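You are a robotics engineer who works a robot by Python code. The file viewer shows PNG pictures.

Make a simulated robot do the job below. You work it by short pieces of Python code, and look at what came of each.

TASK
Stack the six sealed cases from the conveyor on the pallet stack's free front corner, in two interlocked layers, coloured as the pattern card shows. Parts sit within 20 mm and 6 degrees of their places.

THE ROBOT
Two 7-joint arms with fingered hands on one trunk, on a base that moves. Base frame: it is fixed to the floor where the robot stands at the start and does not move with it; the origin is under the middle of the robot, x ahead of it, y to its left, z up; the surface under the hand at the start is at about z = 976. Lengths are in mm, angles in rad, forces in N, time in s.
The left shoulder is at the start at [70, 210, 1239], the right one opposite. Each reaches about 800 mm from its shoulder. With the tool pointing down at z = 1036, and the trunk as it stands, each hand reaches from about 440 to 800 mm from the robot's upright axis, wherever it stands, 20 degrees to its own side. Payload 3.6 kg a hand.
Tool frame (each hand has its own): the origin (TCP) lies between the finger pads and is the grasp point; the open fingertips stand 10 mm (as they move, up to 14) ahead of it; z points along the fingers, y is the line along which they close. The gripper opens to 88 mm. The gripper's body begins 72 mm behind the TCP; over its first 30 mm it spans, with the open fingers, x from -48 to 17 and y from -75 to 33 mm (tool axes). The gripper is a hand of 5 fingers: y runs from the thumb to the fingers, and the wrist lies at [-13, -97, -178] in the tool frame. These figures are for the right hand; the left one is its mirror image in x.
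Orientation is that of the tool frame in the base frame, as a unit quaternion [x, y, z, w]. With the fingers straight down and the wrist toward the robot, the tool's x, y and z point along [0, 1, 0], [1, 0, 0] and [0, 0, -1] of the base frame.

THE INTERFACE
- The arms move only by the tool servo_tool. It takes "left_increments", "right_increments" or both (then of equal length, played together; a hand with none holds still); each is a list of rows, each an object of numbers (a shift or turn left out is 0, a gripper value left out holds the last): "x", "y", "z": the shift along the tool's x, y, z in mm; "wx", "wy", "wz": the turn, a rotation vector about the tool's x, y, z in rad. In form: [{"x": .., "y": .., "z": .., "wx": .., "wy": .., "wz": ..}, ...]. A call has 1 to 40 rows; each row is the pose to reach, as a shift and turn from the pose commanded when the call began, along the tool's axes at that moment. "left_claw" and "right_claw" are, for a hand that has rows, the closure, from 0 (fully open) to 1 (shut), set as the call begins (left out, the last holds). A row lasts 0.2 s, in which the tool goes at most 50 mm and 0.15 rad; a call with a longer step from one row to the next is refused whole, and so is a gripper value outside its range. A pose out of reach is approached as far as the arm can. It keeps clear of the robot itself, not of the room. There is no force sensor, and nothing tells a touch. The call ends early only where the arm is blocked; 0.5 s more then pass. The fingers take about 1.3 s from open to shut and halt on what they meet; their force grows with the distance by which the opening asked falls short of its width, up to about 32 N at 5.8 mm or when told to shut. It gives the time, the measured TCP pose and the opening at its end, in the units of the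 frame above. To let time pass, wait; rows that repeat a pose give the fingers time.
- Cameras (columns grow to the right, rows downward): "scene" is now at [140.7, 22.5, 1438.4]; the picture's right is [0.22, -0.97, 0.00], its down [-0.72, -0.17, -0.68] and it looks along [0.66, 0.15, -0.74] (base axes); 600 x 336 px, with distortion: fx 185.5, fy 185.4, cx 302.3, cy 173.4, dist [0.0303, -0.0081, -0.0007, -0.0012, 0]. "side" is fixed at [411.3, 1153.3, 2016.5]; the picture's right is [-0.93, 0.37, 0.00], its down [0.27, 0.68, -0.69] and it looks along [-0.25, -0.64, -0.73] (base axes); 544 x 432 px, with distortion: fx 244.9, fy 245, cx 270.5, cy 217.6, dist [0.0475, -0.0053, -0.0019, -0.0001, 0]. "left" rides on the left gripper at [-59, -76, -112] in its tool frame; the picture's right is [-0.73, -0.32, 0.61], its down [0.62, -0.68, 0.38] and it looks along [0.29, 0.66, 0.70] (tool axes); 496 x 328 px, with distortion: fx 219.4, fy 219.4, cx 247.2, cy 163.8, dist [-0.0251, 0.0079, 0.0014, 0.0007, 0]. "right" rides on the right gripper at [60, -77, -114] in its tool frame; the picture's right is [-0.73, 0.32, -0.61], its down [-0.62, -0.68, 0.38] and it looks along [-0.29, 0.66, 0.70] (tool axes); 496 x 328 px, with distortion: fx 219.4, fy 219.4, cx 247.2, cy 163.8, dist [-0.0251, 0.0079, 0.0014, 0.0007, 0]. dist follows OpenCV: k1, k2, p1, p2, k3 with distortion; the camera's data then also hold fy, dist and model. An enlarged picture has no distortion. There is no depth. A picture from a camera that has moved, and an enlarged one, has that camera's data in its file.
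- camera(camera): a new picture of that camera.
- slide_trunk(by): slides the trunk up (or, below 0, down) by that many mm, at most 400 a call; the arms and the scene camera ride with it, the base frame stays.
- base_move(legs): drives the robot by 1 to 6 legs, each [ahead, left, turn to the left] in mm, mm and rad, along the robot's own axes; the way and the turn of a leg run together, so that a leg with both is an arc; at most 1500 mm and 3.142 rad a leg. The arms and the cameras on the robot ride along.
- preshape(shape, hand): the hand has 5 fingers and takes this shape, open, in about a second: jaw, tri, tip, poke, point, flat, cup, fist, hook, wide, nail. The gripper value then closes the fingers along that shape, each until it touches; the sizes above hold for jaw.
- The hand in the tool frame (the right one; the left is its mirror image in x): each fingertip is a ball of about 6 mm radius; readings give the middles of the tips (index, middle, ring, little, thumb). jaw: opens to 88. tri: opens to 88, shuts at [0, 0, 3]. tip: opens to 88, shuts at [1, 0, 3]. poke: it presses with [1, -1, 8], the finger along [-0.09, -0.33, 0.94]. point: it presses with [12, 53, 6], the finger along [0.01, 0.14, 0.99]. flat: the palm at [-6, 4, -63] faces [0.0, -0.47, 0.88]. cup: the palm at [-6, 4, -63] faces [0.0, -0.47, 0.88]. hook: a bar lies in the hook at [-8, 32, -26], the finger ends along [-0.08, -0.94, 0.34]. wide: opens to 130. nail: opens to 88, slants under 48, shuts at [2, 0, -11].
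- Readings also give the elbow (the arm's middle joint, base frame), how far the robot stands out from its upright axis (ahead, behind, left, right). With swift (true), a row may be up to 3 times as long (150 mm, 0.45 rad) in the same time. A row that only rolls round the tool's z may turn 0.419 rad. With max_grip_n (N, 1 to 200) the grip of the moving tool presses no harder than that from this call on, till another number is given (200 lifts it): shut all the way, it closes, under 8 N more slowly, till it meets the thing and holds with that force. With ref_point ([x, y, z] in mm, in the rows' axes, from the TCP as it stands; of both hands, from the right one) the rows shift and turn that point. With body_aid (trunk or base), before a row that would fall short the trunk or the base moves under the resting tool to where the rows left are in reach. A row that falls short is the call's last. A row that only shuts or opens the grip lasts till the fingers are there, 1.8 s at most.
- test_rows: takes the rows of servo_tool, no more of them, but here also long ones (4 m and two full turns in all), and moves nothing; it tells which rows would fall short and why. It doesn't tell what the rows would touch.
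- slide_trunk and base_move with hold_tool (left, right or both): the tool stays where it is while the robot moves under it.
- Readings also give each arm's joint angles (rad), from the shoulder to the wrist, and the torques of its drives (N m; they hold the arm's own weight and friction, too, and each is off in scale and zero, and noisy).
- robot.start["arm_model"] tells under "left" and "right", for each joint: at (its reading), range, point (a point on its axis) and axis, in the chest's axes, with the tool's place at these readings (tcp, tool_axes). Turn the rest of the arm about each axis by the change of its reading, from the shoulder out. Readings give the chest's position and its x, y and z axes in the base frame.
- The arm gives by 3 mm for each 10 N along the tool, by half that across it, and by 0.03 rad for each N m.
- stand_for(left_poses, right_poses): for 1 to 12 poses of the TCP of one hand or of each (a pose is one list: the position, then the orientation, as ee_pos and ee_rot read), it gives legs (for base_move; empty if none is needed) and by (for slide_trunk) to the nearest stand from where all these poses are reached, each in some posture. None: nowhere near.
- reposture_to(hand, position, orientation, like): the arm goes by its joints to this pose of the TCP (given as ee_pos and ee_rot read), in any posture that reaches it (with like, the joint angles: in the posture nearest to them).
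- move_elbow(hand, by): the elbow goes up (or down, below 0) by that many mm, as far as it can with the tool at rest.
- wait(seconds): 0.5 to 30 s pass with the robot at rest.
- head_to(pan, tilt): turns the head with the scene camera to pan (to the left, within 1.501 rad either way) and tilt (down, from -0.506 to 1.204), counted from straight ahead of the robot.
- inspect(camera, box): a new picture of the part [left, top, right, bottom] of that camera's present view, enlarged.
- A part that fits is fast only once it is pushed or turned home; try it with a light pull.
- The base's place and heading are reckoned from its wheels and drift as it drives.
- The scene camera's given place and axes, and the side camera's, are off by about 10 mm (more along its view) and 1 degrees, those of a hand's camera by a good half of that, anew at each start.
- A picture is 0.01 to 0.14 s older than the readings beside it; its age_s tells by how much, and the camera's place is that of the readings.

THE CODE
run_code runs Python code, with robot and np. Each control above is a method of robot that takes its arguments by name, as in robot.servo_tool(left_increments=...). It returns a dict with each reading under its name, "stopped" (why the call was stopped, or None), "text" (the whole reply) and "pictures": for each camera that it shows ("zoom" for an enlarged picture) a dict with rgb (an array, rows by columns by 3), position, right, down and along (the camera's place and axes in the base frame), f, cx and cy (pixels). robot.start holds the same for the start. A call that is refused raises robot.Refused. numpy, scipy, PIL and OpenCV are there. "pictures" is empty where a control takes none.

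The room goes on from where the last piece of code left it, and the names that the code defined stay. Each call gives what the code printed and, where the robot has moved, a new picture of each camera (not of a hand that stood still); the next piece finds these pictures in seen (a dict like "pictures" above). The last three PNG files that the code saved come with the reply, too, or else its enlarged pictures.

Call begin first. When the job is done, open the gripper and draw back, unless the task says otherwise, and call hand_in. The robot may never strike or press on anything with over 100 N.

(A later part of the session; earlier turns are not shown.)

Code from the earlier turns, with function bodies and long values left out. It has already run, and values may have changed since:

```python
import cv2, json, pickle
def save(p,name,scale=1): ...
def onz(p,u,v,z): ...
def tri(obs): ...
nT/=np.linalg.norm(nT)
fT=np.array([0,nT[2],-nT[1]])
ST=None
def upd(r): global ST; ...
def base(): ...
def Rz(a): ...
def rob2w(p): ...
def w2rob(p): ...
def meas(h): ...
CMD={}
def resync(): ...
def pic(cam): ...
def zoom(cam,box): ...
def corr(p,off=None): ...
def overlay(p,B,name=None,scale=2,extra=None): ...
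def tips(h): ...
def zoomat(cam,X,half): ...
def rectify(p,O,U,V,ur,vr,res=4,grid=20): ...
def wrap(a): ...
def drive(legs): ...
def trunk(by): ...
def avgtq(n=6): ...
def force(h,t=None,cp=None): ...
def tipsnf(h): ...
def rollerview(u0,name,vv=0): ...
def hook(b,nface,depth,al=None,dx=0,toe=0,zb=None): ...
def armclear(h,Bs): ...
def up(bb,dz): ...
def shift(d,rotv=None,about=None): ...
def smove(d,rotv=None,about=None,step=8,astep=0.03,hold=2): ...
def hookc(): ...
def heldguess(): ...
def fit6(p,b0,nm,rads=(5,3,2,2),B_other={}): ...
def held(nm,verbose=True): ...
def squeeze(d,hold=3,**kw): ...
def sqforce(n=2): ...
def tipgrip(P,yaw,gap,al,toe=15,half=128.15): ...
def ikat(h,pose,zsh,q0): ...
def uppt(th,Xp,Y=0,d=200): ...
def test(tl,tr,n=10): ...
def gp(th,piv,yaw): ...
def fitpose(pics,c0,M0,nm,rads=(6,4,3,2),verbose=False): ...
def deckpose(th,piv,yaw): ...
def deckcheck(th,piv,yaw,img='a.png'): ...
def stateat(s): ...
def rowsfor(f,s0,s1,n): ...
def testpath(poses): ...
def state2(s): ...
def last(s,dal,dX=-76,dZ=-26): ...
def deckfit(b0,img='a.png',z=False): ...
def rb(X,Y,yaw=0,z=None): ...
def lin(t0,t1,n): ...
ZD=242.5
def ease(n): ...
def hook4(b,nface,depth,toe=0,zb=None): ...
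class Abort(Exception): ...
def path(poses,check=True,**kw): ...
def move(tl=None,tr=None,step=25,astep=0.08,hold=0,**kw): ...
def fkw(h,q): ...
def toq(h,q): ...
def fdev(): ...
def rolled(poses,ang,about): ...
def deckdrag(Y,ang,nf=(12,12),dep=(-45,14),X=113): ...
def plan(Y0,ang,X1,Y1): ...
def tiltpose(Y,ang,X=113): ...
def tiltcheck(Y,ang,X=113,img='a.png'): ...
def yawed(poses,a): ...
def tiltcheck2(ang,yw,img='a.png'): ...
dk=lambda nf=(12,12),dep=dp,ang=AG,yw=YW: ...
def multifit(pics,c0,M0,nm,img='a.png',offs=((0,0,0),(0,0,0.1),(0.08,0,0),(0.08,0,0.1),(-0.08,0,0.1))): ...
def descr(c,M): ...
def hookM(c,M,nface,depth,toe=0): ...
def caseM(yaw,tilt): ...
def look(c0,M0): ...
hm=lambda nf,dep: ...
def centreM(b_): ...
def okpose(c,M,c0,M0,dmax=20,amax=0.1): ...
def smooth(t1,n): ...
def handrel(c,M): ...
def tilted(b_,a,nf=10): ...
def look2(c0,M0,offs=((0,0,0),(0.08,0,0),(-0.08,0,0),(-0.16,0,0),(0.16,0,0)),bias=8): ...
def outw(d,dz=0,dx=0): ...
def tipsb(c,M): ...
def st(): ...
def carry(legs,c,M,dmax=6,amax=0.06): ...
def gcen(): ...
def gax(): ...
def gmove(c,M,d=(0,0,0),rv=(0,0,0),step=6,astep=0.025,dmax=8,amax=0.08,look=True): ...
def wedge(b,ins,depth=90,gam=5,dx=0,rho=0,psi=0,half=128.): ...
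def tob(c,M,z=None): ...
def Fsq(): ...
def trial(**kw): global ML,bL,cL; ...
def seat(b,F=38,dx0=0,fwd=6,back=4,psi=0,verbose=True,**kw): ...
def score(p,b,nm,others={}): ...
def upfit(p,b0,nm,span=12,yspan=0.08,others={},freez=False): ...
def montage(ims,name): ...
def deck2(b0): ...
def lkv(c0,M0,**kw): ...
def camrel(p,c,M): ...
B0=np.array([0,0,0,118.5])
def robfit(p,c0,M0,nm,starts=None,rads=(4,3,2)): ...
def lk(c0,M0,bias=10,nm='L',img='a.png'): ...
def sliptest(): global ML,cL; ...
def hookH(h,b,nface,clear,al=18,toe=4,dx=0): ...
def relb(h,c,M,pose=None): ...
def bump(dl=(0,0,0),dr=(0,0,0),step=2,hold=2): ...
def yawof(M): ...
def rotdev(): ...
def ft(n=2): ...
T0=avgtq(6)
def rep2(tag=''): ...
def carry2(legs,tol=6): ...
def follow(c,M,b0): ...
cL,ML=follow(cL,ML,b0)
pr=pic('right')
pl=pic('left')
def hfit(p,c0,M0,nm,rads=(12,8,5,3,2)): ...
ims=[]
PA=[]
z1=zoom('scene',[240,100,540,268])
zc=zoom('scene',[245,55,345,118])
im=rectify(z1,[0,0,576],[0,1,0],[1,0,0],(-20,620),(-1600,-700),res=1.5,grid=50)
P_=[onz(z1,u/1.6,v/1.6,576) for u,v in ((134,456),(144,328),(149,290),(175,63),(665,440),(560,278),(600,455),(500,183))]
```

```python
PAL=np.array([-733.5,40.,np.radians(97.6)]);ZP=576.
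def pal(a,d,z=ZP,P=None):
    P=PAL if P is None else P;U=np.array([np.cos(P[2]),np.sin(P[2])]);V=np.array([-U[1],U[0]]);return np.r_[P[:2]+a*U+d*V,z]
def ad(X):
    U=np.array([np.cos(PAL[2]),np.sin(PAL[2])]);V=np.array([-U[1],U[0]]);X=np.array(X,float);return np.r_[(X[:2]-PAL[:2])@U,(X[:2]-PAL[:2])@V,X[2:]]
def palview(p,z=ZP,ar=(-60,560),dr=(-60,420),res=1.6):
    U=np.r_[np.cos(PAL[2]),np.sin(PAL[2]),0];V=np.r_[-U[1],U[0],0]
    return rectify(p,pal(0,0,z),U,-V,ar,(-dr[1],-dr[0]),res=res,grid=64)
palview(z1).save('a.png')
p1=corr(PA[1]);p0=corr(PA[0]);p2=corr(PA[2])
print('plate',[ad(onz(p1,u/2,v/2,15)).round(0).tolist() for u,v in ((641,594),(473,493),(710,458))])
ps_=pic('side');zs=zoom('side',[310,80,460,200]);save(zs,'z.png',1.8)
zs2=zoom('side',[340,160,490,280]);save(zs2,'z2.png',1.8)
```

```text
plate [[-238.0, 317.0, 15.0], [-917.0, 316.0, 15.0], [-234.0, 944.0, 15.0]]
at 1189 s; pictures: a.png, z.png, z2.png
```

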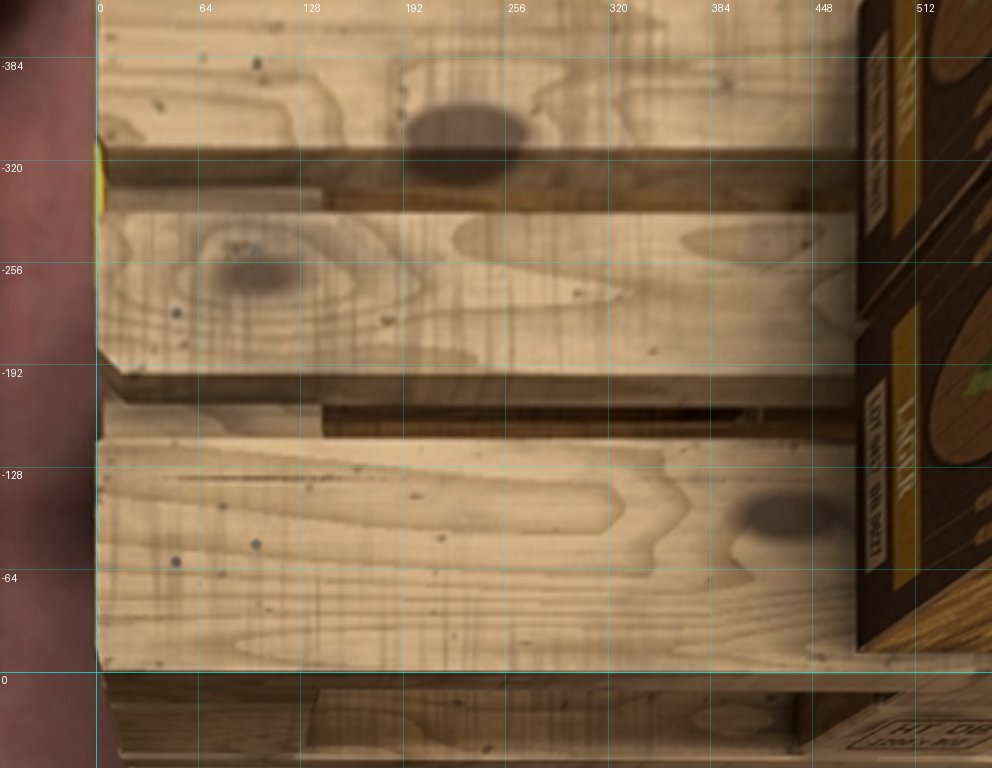

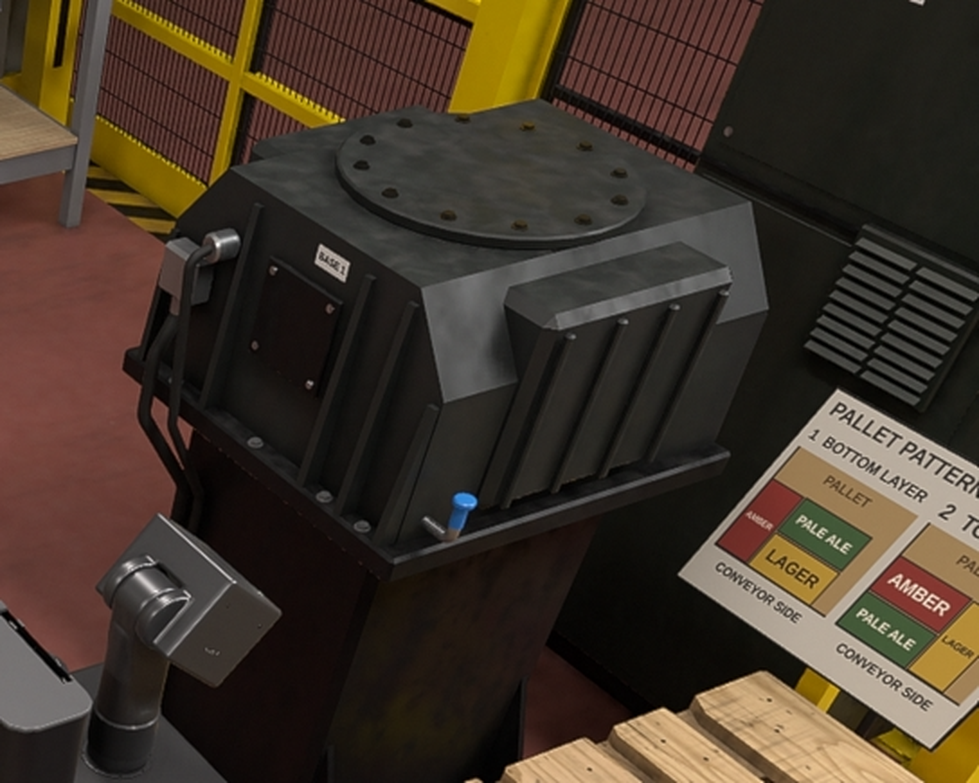

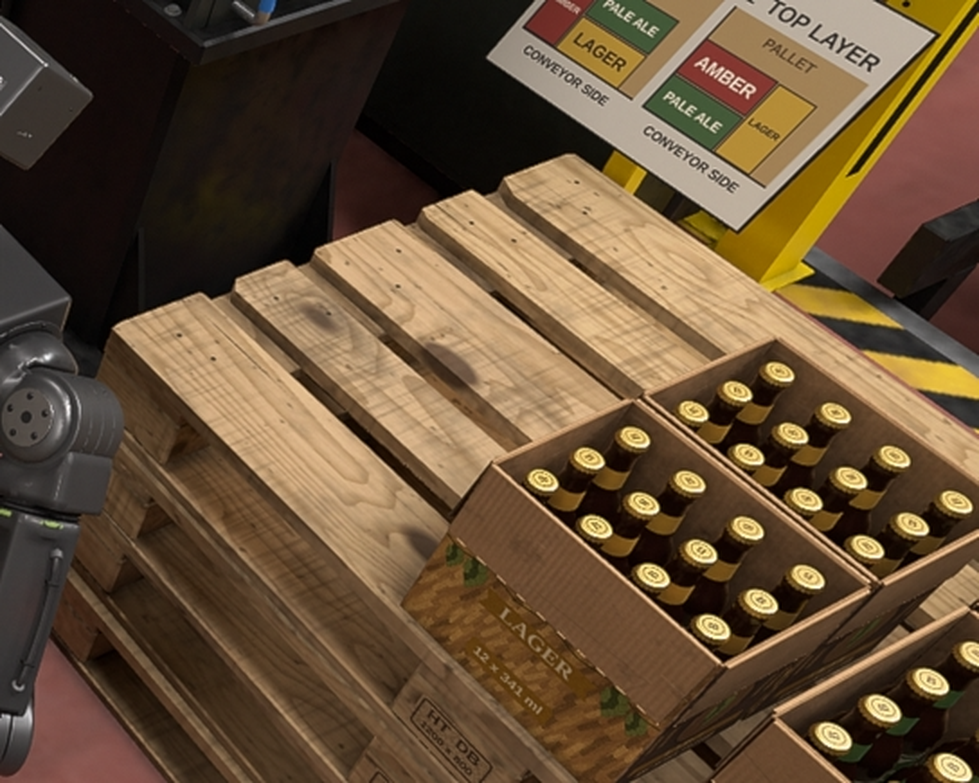

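```python
PALS=np.array([-760.,75.,np.radians(95)])
def palviewS(p,z=ZP,ar=(-60,560),dr=(-60,420),res=1.6):
    U=np.r_[np.cos(PALS[2]),np.sin(PALS[2]),0];V=np.r_[-U[1],U[0],0]
    return rectify(p,pal(0,0,z,PALS),U,-V,ar,(-dr[1],-dr[0]),res=res,grid=64)
palviewS(zs2,dr=(-60,840),res=1.3).save('a.png')
```

```text
at 1189 s; pictures: a.png
```

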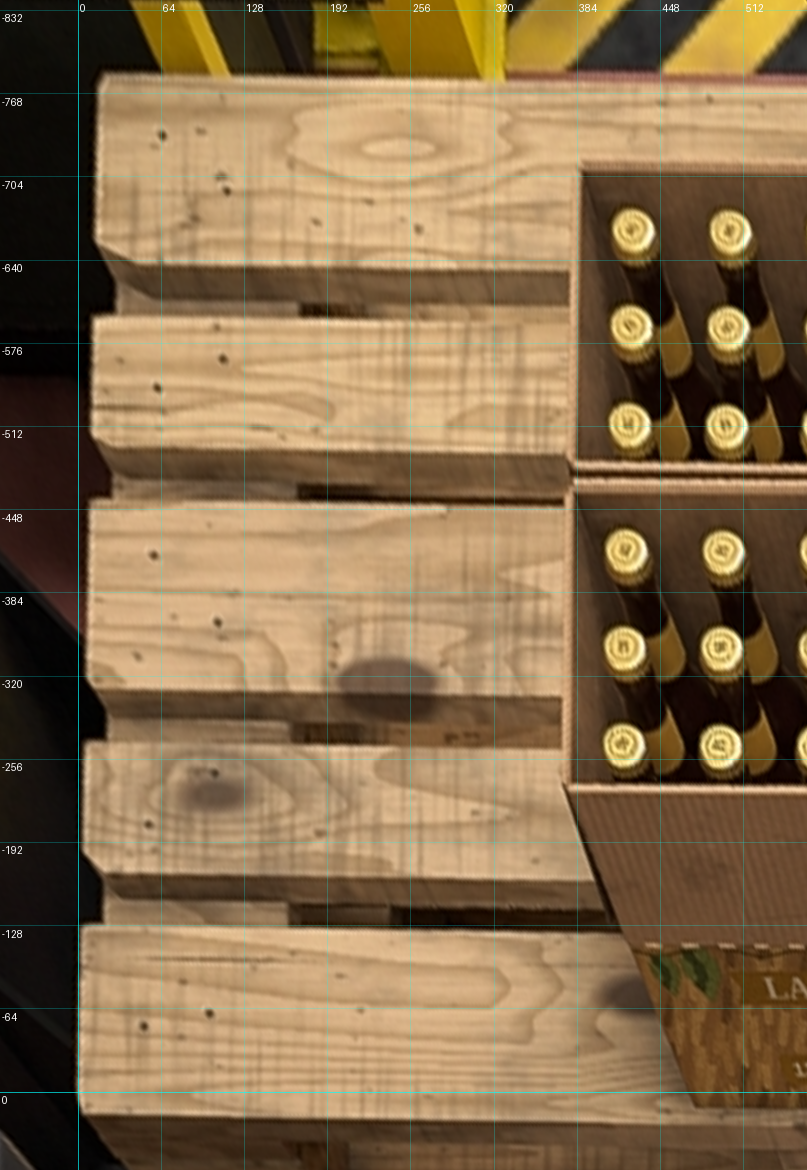

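```python
PALS=np.r_[pal(0,-16,0,PALS)[:2],np.radians(94.0)]
def topal(p,P):
    pc=corr(p);Rr=Rz(-P[2]);q=dict(pc);q['position']=Rr@(pc['position']-np.r_[P[:2],0])
    for k in ('right','down','along'): q[k]=Rr@pc[k]
    q['cam']='none';return q
S1=topal(zs,PALS);S2=topal(zs2,PALS);C1=topal(PA[1],PAL);C2=topal(PA[2],PAL);Z1=topal(z1,PAL)
def T2(*o): X,e=tri(o);return X.round(0).tolist(),np.round(e,1).tolist()
print('flange corner',T2((S1,386/1.8,562/1.8),(C1,643/2,364/2)))
print('flange far',T2((S1,729/1.8,452/1.8),(C1,725/2,290/2)))
print('flange left',T2((S1,125/1.8,355/1.8),(C1,444/2,303/2)))
print('blue',T2((S1,464/1.8,500/1.8),(C1,674/2,316/2)))
print('top',T2((S1,423/1.8,289/1.8),(C1,603/2,182/2)))
print('open case front',T2((S2,494/1.8,463/1.8),(C2,724/2,350/2)))
print('open case mid',T2((S2,637/1.8,399/1.8),(Z1,662/1.6,95/1.6)))
print('card',T2((S1,680/1.8,574/1.8),(C1,737/2,341/2)))
print('robot in pallet coords',ad(np.r_[base()[:2],0]).round(0),np.degrees(wrap(base()[2]-PAL[2]-np.pi/2)).round(1))
```

```text
flange corner ([-259.0, 296.0, 747.0], [2.7, 2.7])
flange far ([-279.0, 956.0, 719.0], [1.3, 1.3])
flange left ([-830.0, 279.0, 766.0], [9.0, 9.0])
blue ([-236.0, 375.0, 828.0], [1.4, 1.4])
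top ([-372.0, 333.0, 1064.0], [1.9, 1.9])
open case front ([475.0, 16.0, 813.0], [0.6, 0.6])
open case mid ([475.0, 212.0, 813.0], [0.5, 0.5])
card ([-190.0, 830.0, 601.0], [0.2, 0.2])
robot in pallet coords [  65. -438.    0.] -1.0
at 1189 s; pictures: none, as the robot has not moved
```

```python
upd(robot.head_to(pan=0.,tilt=1.2));resync()
b0=np.r_[rob2w([108,167,0])[:2],base()[2]+np.pi/2-0.09,ZD+237]
zz=zoom('scene',[170,195,330,265]);zz['rs']=2
for zt in (479.5,486):
    b_,sc=upfit(zz,np.r_[b0[:3],zt],'L');print(zt,w2rob(b_[[0,1,3]]).round(1),yawof(Rz(b_[2])),sc)
b_,sc=upfit(zz,np.r_[b0[:3],483],'L',freez=True);print(w2rob(b_[[0,1,3]]).round(1),yawof(Rz(b_[2])),sc)
overlay(zz,{'L':b_},'a.png',1.5,np.r_[tips('left'),tips('right')])
c,M=centreM(b_);print(relb('left',c,M),relb('right',c,M))
pl=pic('left');pr=pic('right');montage([overlay(p,{'L':b_},None,1.5) for p in (pr,pl)],'z.png')
```

```text
479.5 [115.4 173.4 479.5] -5.2 (22, 30)
486 [115.1 174.8 486. ] -5.2 (21, 26)
[115.9 175.7 475.1] -5.2 (26, 30)
[[109, -30, -12], [103, -17, -21], [102, 0, -19], [108, 19, -12], [140, -58, -8]] [[-141, -74, 208], [-142, -77, 194], [-146, -77, 180], [-164, -73, 167], [-153, 66, 197]]
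at 1191 s; pictures: scene, side, a.png, z.png
```

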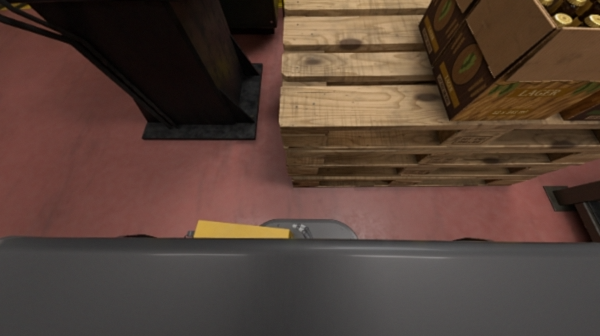

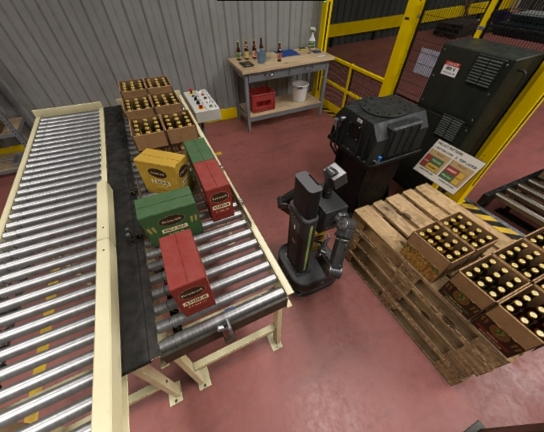

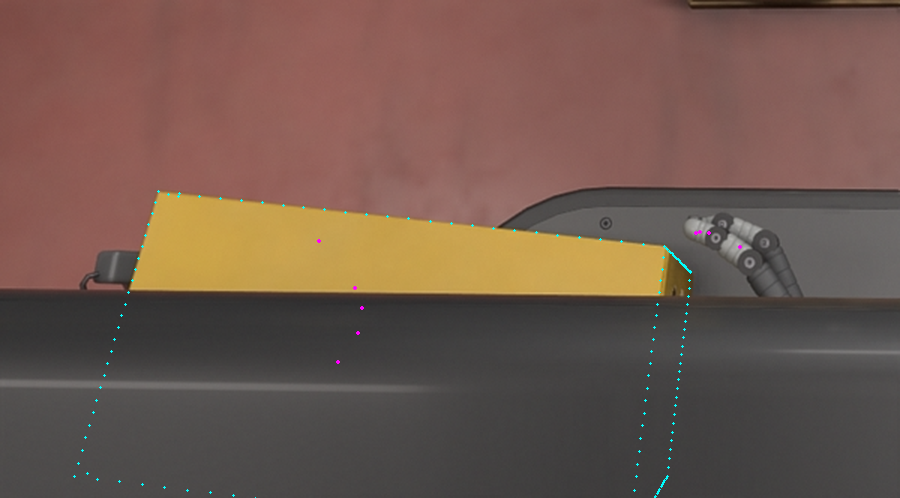

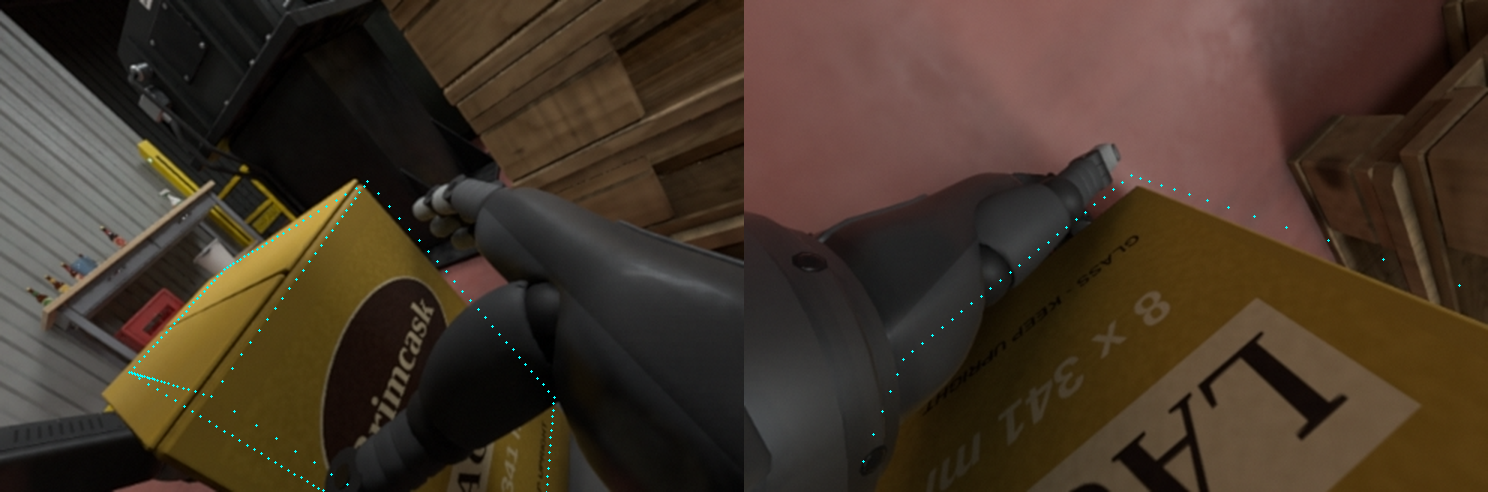

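```python
upd(robot.head_to(pan=0.,tilt=0.8));resync()
def hookY(b,nface,clear,yaw=8,h='left',dx=0):
    p,M=hookH(h,b,nface,clear,dx=dx);s=1 if h=='left' else -1;u=Rz(b[2])@[1,0,0];ab=np.r_[b[:2],0]+s*u*128;Rm=Rz(s*np.radians(yaw));return ab+Rm@(p-ab),Rm@M
def cbump(b,dl=(0,0,0),dr=(0,0,0),step=2,hold=2):
    """shifts in the case's axes: forward, left, up"""
    Rb=Rz(b[2]-np.pi/2);return move((CMD['left'][0]+Rb@np.array(dl,float),CMD['left'][1]),(CMD['right'][0]+Rb@np.array(dr,float),CMD['right'][1]),step=step,hold=hold)
def cdev(b): return [(-(Rz(np.pi/2-b[2])@(meas(h)[0]-CMD[h][0]))/0.37).round(0).tolist() for h in ('left','right')]
def cft(b,n=1):
    t=avgtq(n);C=np.array(ST['chest axes']);return np.array([Rz(np.pi/2-b[2])@(force(h,t[h])[:3]@C) for h in ('left','right')]).round(0)
def engage(b,depth=80,gam=5):
    global T0
    kw=dict(depth=depth,gam=gam,rho=2)
    move(hookY(b,22,8),wedge(b,-20,dx=7,psi=-8,**kw)[1],step=8,hold=2);T0=avgtq(3)
    move(None,wedge(b,-1,dx=7,psi=-8,**kw)[1],step=4,hold=1);f=cft(b);print('fingers in',f[1])
    if f[1][1]>8: raise Abort('fingers on the end face')
    for dx in (1,-2,-5,-8,-11):
        move(None,wedge(b,-1,dx=dx,psi=-8,**kw)[1],step=2,hold=1);f=cft(b)
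        if f[1][0]<-3: break
    print('fingers on',dx,f[1])
    for nf in range(14,-4,-3):
        move(hookY(b,nf,7),None,step=3,hold=1);f=cft(b)
        if f[0][1]<-3: break
    print('palm on',nf,f[0])
    for ins in (1,4,7,10,13):
        move(None,wedge(b,ins,dx=dx,psi=0,**kw)[1],step=2,astep=0.025,hold=1);f=cft(b)
        if f[1][1]>4: break
    print('thumb on',ins,f[1])
    for cl in range(3,-26,-3):
        move(hookY(b,nf,cl),None,step=3,hold=1);f=cft(b)
        if f[0][2]>18: break
    print('hook on',cl,f.tolist(),cdev(b),tipsnf('left'))
bL=np.r_[rob2w([114,170,0])[:2],base()[2]+np.pi/2-np.radians(5.3),486]
engage(bL)
```

```text
fingers in [ 0.  2. -1.]
fingers on -5 [-10.   1.  -2.]
palm on 8 [ 1. -4. -0.]
thumb on 4 [-8.  8. -3.]
hook on -6 [[-2.0, -6.0, 27.0], [-6.0, 8.0, -2.0]] [[1.0, 0.0, 10.0], [-3.0, 6.0, 2.0]] [[13, 45, 31], [-2, 49, 35], [-18, 43, 34], [-33, 30, 26], [47, 46, 8]]
at 1216 s; pictures: scene, right, left, side
```

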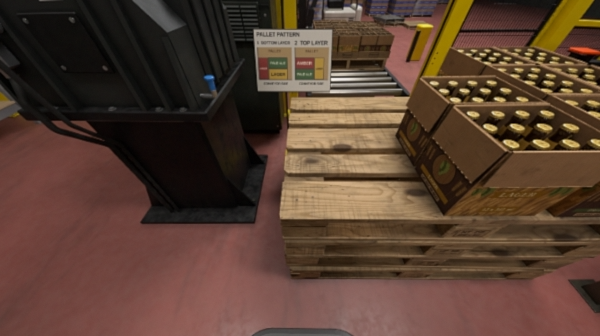

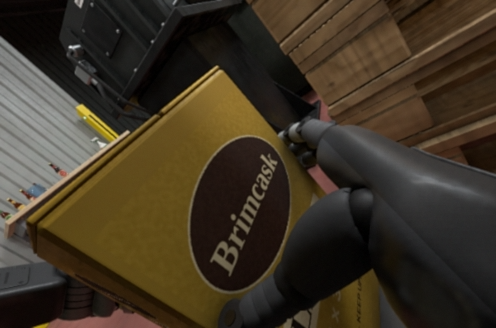

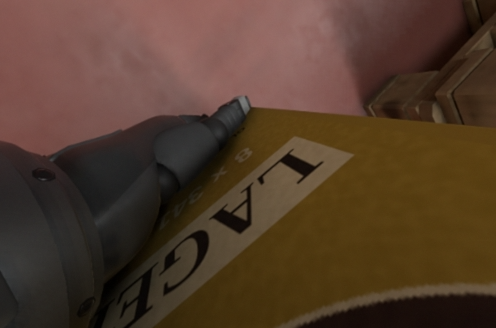

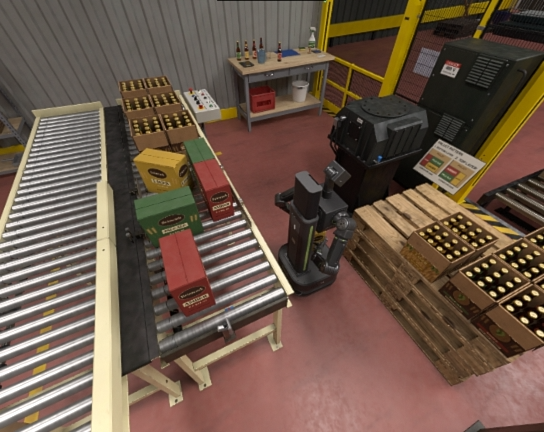

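```python
c,M=centreM(bL);pl=pic('left');print('cam',(((corr(pl)['position']-c)@M)+[0,0,118.5]).round(0),(((np.array(pl['position'])-c)@M)+[0,0,118.5]).round(0),relb('left',c,M),relb('right',c,M))
p,Mh=meas('left');print('wrist',(((p+Mh@[13,-97,-178]-c)@M)+[0,0,118.5]).round(0),'n',((Mh@nT)@M).round(2),'f',((Mh@fT)@M).round(2))
pr=pic('right');montage([overlay(p,{'L':bL},None,1.5) for p in (pr,pl)],'z.png')
z=zoomat('side',c,30);save(z,'a.png',1.5)
```

```text
cam [162. -27. 154.] [157. -28. 141.] [[107, -27, -3], [101, -14, -11], [101, 3, -10], [107, 22, -3], [135, -56, 5]] [[-126, -67, 161], [-126, -68, 146], [-131, -69, 133], [-148, -63, 120], [-129, 75, 151]]
wrist [197.  62. 162.] n [-0.99 -0.12  0.08] f [-0.04 -0.32 -0.95]
at 1216 s; pictures: z.png, a.png
```

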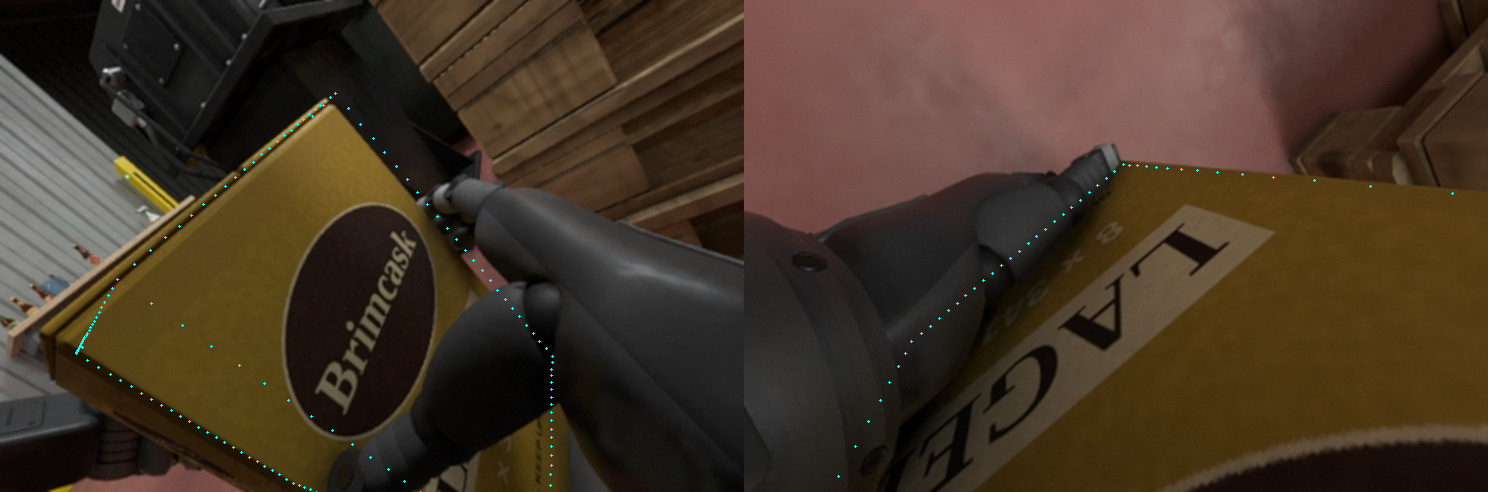

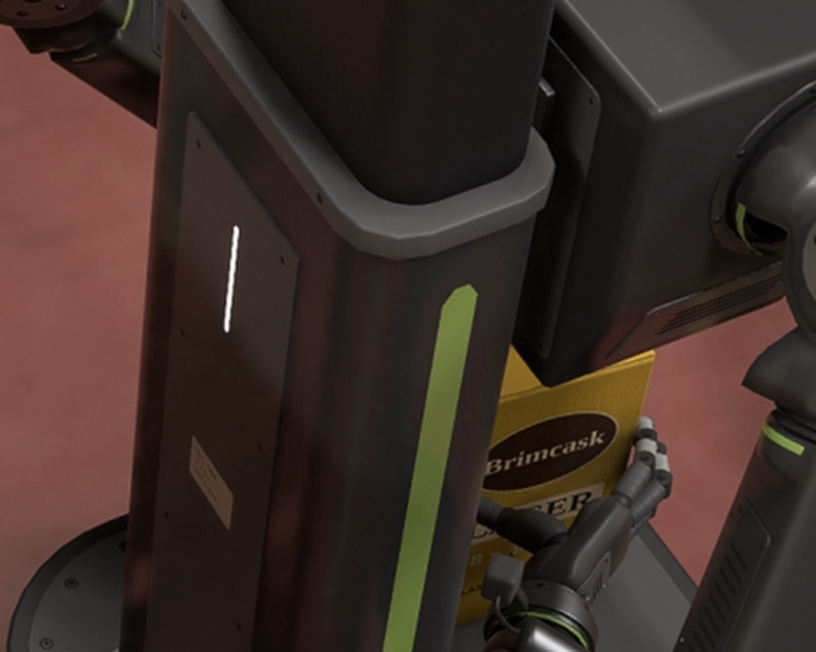

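```python
cbump(bL,(0,-3,3),(0,4,0));print(cft(bL).tolist(),cdev(bL))
cbump(bL,(0,-1,2),(0,2,4));print(cft(bL).tolist(),cdev(bL))
for i in range(3):
    cbump(bL,(0,0,5),(0,0,5));print(cft(bL).tolist(),cdev(bL))
print(tipsnf('left'))
def rfit(c0,M0,nm='L',img='z.png'):
    pr=pic('right');c,M,sc=robfit(pr,c0,M0,nm,rads=(10,6,4,3,2));overlay(camrel(pr,c,M),{nm:B0},img,1.3);Mr=Rz(-base()[2])@M
    print('R',sc,w2rob(c).round(0),np.degrees(np.arcsin(Mr[:2,2])).round(1),yawof(M),relb('right',c,M)[1::3]);return c,M
c,M=rfit(c+[0,0,12],M)
```

```text
[[-4.0, -11.0, 35.0], [-2.0, 19.0, -5.0]] [[-4.0, -7.0, 16.0], [1.0, 14.0, 6.0]]
[[-5.0, -16.0, 38.0], [-0.0, 22.0, 1.0]] [[-6.0, -13.0, 13.0], [0.0, 17.0, 11.0]]
[[-4.0, -18.0, 37.0], [2.0, 21.0, 7.0]] [[-6.0, -12.0, 14.0], [6.0, 16.0, 13.0]]
[[-3.0, -16.0, 36.0], [3.0, 17.0, 12.0]] [[-5.0, -12.0, 14.0], [5.0, 15.0, 12.0]]
[[-3.0, -17.0, 36.0], [2.0, 20.0, 10.0]] [[-2.0, -12.0, 19.0], [1.0, 16.0, 13.0]]
[[13, 45, 32], [-2, 49, 35], [-18, 43, 34], [-35, 30, 26], [48, 46, 7]]
R (37, 44) [ 98. 165. 381.] [1.2 0.2] -8.8 [[-111, -88, 149], [-124, 54, 149]]
at 1226 s; pictures: scene, right, left, side, z.png
```

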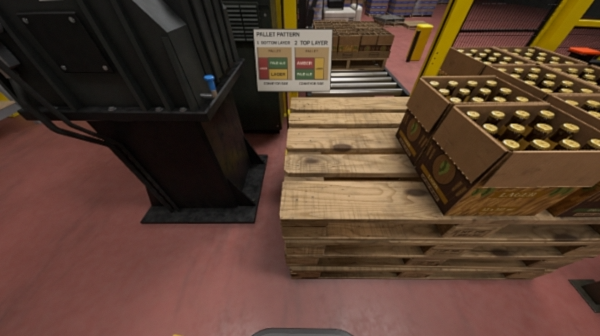

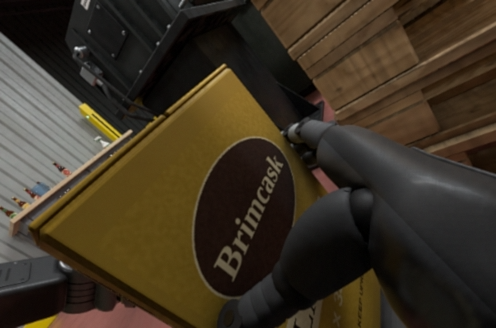

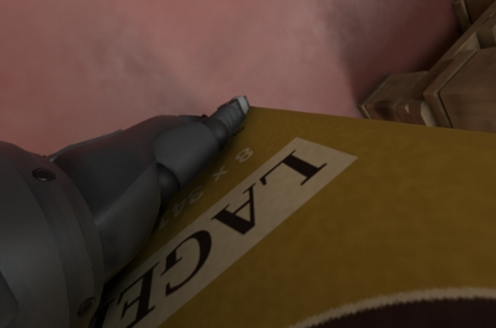

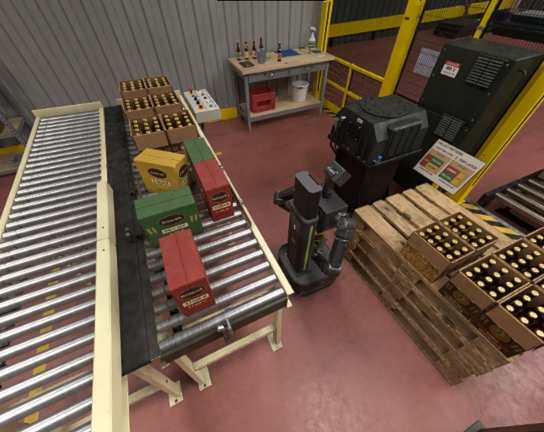

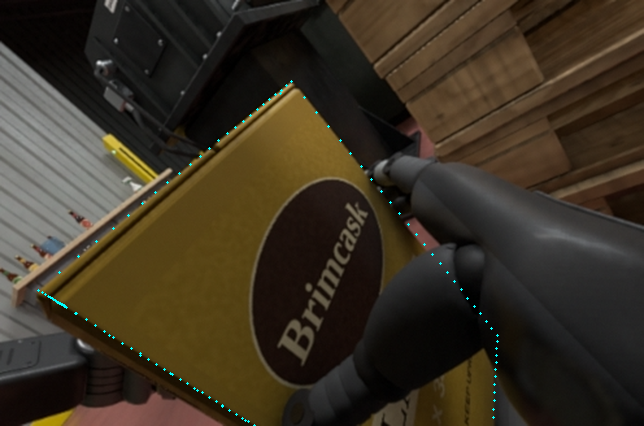

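```python
def gref():
    global GREF
    GREF={c:cv2.cvtColor(pic(c)['rgb'],cv2.COLOR_RGB2GRAY).astype(np.float32) for c in ('right','left')}
GBOX={'right':(205,150,275,230),'left':(215,150,320,240)}
def gslip():
    out=[]
    for c in ('right','left'):
        g=cv2.cvtColor(pic(c)['rgb'],cv2.COLOR_RGB2GRAY).astype(np.float32);x0,y0,x1,y1=GBOX[c];m=45
        r=cv2.matchTemplate(g[y0-m:y1+m,x0-m:x1+m],GREF[c][y0:y1,x0:x1],cv2.TM_CCOEFF_NORMED);_,mx,_,loc=cv2.minMaxLoc(r);out.append((loc[0]-m,loc[1]-m,round(mx,2)))
    return out
def tqs(): return np.array([ST['left_joint torques'],ST['right_joint torques']])
gref()
trunk(6);print(cft(bL).tolist(),gslip(),ST['chest position'])
trunk(-6);print(cft(bL).tolist(),gslip())
b0=base()
drive([[0,0,0.35]]);print(ft(1),gslip())
drive([[0,0,-0.35]]);print(ft(1),gslip())
```

```text
[[-6.0, -17.0, 37.0], [2.0, 22.0, 8.0]] [(0, 0, 0.99), (1, 0, 0.99)] [-310.0, 162.4, 861.2]
[[-4.0, -17.0, 35.0], [3.0, 19.0, 10.0]] [(0, 0, 0.99), (3, 1, 0.97)]
base [-307.4  166.5] -153.5
[[-7.0, -18.0, 37.0], [4.0, 20.0, 10.0]] [(1, 1, 0.98), (1, 3, 0.97)]
base [-310.3  166.4] -173.32
[[-8.0, -18.0, 37.0], [5.0, 20.0, 11.0]] [(2, 2, 0.98), (6, 2, 0.95)]
at 1240 s; pictures: scene, side
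```

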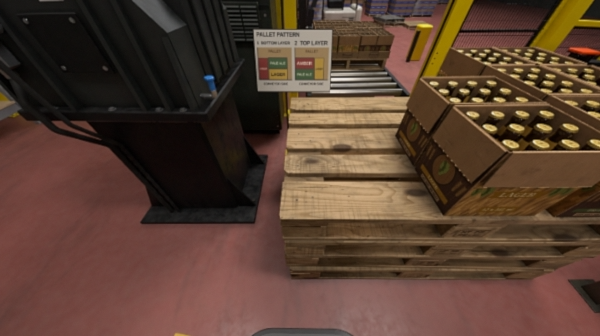

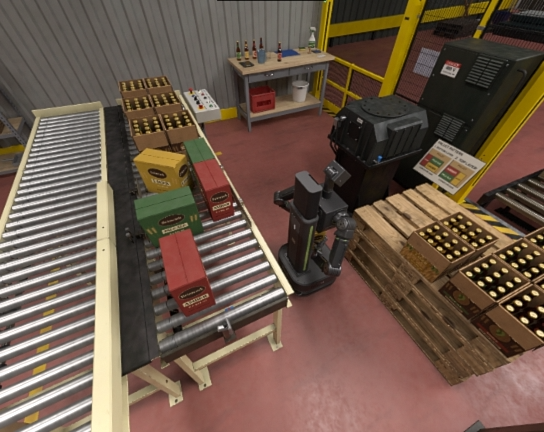

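```python
def ccen(): return tips('left')[[0,3]].mean(0)
cH=rob2w([113,168,262+118.5]);Rb=Rz(base()[2])
def seq_(way,ab):
    return [shift(Rb@np.array(w[:3],float),[0,0,w[3]],ab) for w in way]
way=[(0,0,58,0),(0,-84,58,0.07),(0,-168,58,0.14),(75,-170,68,0.14),(150,-172,78,0.14),(180,-175,138,0.14),(280,-178,133,0.14),(380,-178,133,0.14),(380,-178,80,0.14)]
print(testpath(seq_(way,cH)))
def chk(tag='',tol=14):
    g=gslip();print(tag,fdev(),g,[t[1] for t in tipsnf('left')][:4],np.round(ST['left_joint angles'],2).tolist(),np.round(ST['right_joint angles'],2).tolist())
    if max(abs(g[0][0]),abs(g[0][1]))>tol or g[0][2]<0.6: raise Abort('case moved in the grip')
def hmove(d,yaw=0,step=10,tag=''):
    global cH
    d=np.array(d,float);smove(d,[0,0,yaw],cH,step=step,astep=0.015,hold=1);cH=cH+d;chk(tag)
hmove([0,0,58],step=6)
hmove(Rb@[0,-84,0],0.07,step=7);hmove(Rb@[0,-84,0],0.07,step=7)
```

```text
every row is in reach
 [[-2.0, -11.0, 20.0], [5.0, 13.0, 9.0]] [(1, 1, 0.98), (6, 2, 0.96)] [44, 49, 43, 27] [-1.02, 0.66, 0.04, 1.86, 1.4, -0.56, 1.02] [-0.58, 0.58, -1.12, 1.86, 0.61, 0.61, 0.68]
 [[-4.0, -12.0, 22.0], [2.0, 14.0, 9.0]] [(3, 3, 0.98), (6, -1, 0.97)] [45, 49, 43, 27] [-1.02, 0.43, -0.06, 1.97, 0.96, -0.56, 1.3] [-0.52, 0.86, -1.13, 1.93, 0.59, 0.7, 0.86]
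 [[-0.0, -13.0, 26.0], [3.0, 14.0, 13.0]] [(3, 4, 0.97), (5, -2, 0.97)] [45, 49, 43, 27] [-1.0, 0.27, -0.23, 2.0, 0.53, -0.52, 1.59] [-0.46, 1.1, -1.14, 1.9, 0.53, 0.87, 1.06]
at 1250 s; pictures: scene, right, left, side
```

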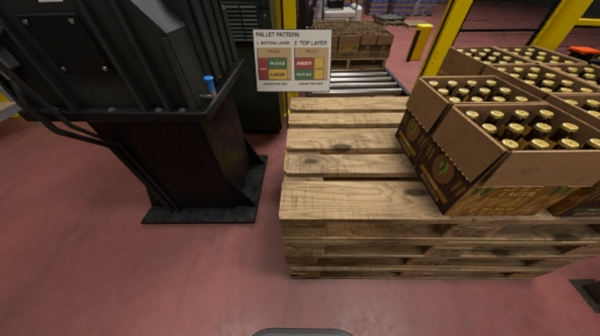

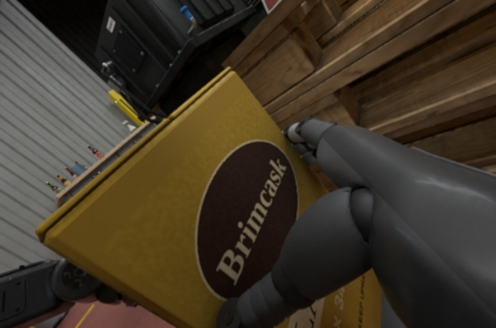

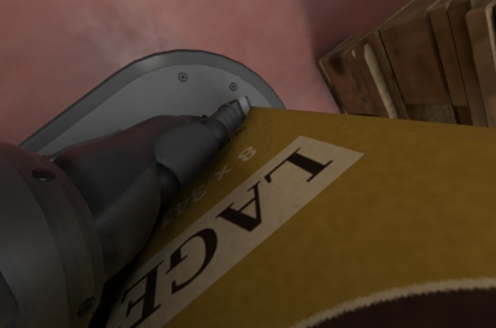

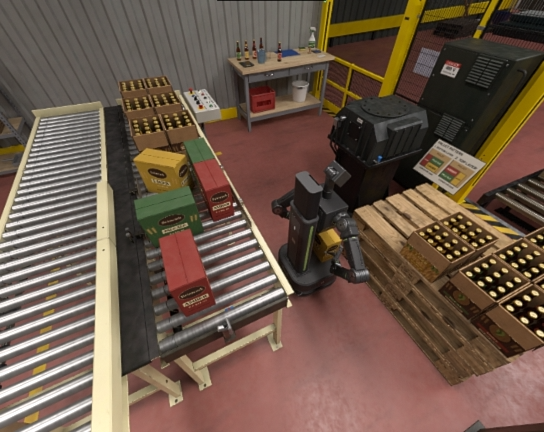

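```python
trunk(230);cH=cH+[0,0,230];chk('trunk')
hmove(Rb@[75,-2,10],step=8);hmove(Rb@[75,-2,10],step=8);hmove(Rb@[30,-3,60],step=8)
print(w2rob(cH),ST['left_elbow'],ST['right_elbow'])
```

```text
trunk [[-0.0, -13.0, 26.0], [3.0, 14.0, 13.0]] [(4, 5, 0.96), (6, -1, 0.95)] [45, 49, 43, 27] [-1.0, 0.28, -0.24, 2.0, 0.52, -0.51, 1.61] [-0.47, 1.1, -1.13, 1.91, 0.52, 0.87, 1.07]
 [[-1.0, -15.0, 27.0], [2.0, 19.0, 12.0]] [(6, 6, 0.93), (8, -1, 0.95)] [45, 49, 43, 27] [-0.81, 0.28, -0.23, 2.03, 0.48, -0.72, 1.74] [-0.32, 1.12, -1.08, 1.95, 0.56, 0.74, 1.21]
 [[-0.0, -13.0, 30.0], [5.0, 20.0, 15.0]] [(6, 7, 0.93), (9, -1, 0.95)] [44, 49, 43, 27] [-0.6, 0.23, -0.21, 2.0, 0.49, -0.9, 1.77] [-0.14, 1.12, -1.06, 1.94, 0.56, 0.64, 1.38]
 [[2.0, -10.0, 30.0], [-1.0, 19.0, 13.0]] [(7, 7, 0.91), (8, 0, 0.94)] [45, 49, 43, 27] [-0.52, 0.27, -0.23, 2.17, 0.46, -1.1, 1.92] [-0.11, 1.23, -0.97, 2.12, 0.66, 0.53, 1.4]
[293.01  -6.41 748.5 ] [-222.6, -116.4, 815.7] [-440.7, 645.8, 963.2]
at 1262 s; pictures: scene, right, left, side
```

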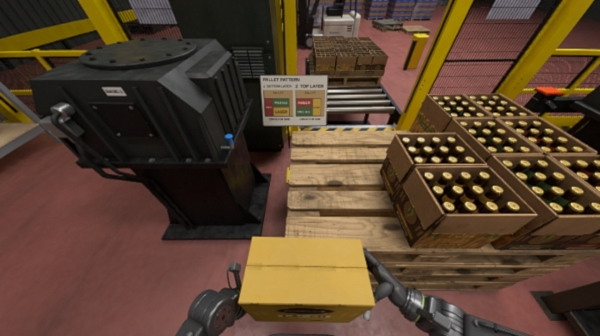

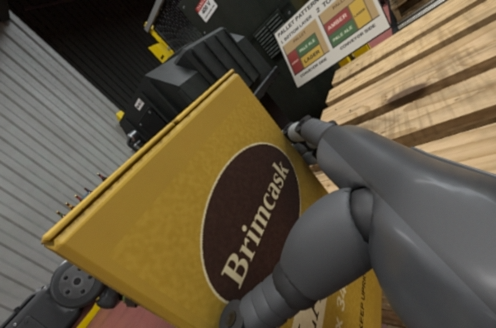

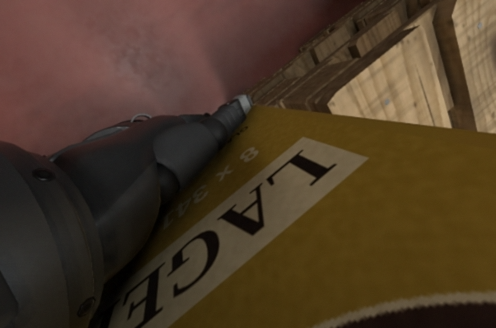

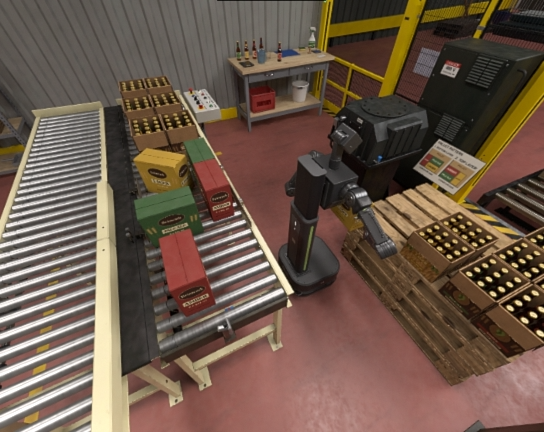

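```python
def sfit(c0,M0,nm,half=125,img='a.png',rads=(6,4,3,2)):
    z=zoomat('scene',c0+[0,0,30],half);z['rs']=2;c,M,sc=robfit(z,c0,M0,nm,rads=rads);overlay(camrel(z,c,M),{nm:B0},img,1.4,((np.r_[tips('left'),tips('right')]-c)@M));Mr=Rz(-base()[2])@M
    print('S',sc,'rob',w2rob(c).round(1),'tilt',np.degrees(np.arcsin(Mr[:2,2])).round(1),'yaw',yawof(M),'pal',ad(c).round(1),np.degrees(wrap(np.arctan2(M[1,0],M[0,0])-PAL[2]-np.pi)).round(1),'L',relb('left',c,M)[0:4:3],'R',relb('right',c,M)[1::3])
    if sc[0]<0.6*sc[1] or np.linalg.norm(c-c0)>35: raise Abort('poor fit')
    return c,M
cH,MH=sfit(cH,Rz(base()[2]+np.pi/2))
zp=zoom('scene',[260,115,480,250]);palview(zp,dr=(-40,520),res=1.4).save('z.png')
```

```text
Traceback (most recent call last):
  File "code144", line 6, in <module>
    cH,MH=sfit(cH,Rz(base()[2]+np.pi/2))
          ~~~~^^^^^^^^^^^^^^^^^^^^^^^^^^
TypeError: sfit() missing 1 required positional argument: 'nm'
at 1262 s; pictures: none, as the robot has not moved
```

```python
cH,MH=sfit(cH,Rz(base()[2]+np.pi/2),'L')
zp=zoom('scene',[260,115,480,250]);palview(zp,dr=(-40,520),res=1.4).save('z.png')
```

```text
S (81, 84) rob [293.   -0.1 741.3] tilt [ 1.  -2.2] yaw 0.4 pal [  74.1 -143.2  741.3] -0.5 L [[102, -23, 2], [100, 34, 2]] R [[-120, -69, 162], [-130, 74, 163]]
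at 1262 s; pictures: a.png, z.png
```

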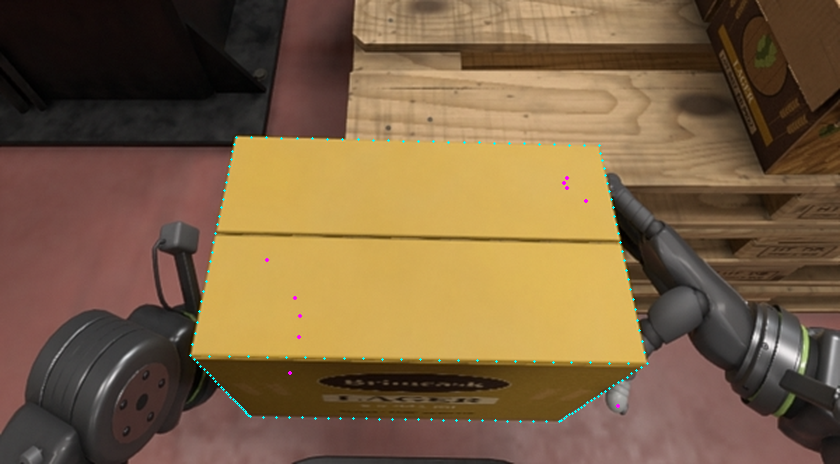

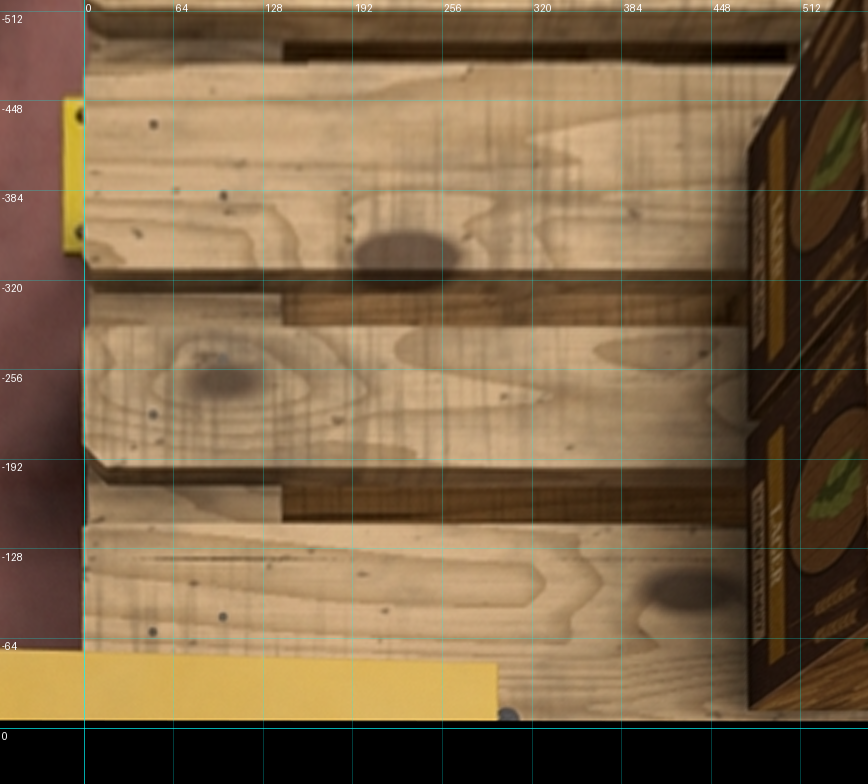

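```python
def pvec(da,dd,dz=0): return pal(da,dd,dz)-pal(0,0,0)
p_=ad(cH);gref()
hmove(pvec((76-p_[0])/2,(55-p_[1])/2,0),0.004,step=8);hmove(pvec((76-p_[0])/2,(55-p_[1])/2,0),0.004,step=8)
hmove([0,0,-22],step=5)
cH,MH=sfit(cH,MH,'L');print(ad(np.array(ST['right_elbow'])).round(0),[ad(t).round(0).tolist() for t in tips('left')])
```

```text
[[1.0, -16.0, 36.0], [2.0, 21.0, 16.0]] [(1, 1, 0.98), (2, -2, 0.98)] [45, 49, 43, 27] [-0.18, 0.29, -0.28, 1.95, 0.53, -1.18, 1.98] [0.28, 1.12, -1.11, 1.91, 0.52, 0.46, 1.73]
 [[-1.0, -8.0, 37.0], [-2.0, 23.0, 20.0]] [(1, 2, 0.99), (3, -2, 0.97)] [45, 49, 43, 28] [0.13, 0.26, -0.33, 1.63, 0.62, -1.17, 1.96] [0.63, 0.96, -1.29, 1.61, 0.39, 0.51, 2.03]
 [[0.0, -13.0, 33.0], [-2.0, 22.0, 19.0]] [(2, 2, 0.98), (4, -1, 0.97)] [45, 49, 43, 28] [0.13, 0.25, -0.34, 1.56, 0.63, -1.11, 1.92] [0.61, 0.92, -1.3, 1.53, 0.38, 0.55, 2.01]
S (81, 84) rob [492.3   1.7 717.2] tilt [ 2.  -2.8] yaw 0.5 pal [ 75.5  56.  717.2] -0.4 L [[103, -23, 2], [99, 33, 1]] R [[-121, -68, 164], [-132, 74, 164]]
[ 506. -248.  920.] [[-33.0, 76.0, 606.0], [-27.0, 63.0, 598.0], [-25.0, 47.0, 599.0], [-30.0, 20.0, 606.0], [-61.0, 104.0, 615.0]]
at 1271 s; pictures: scene, right, left, side, a.png
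```

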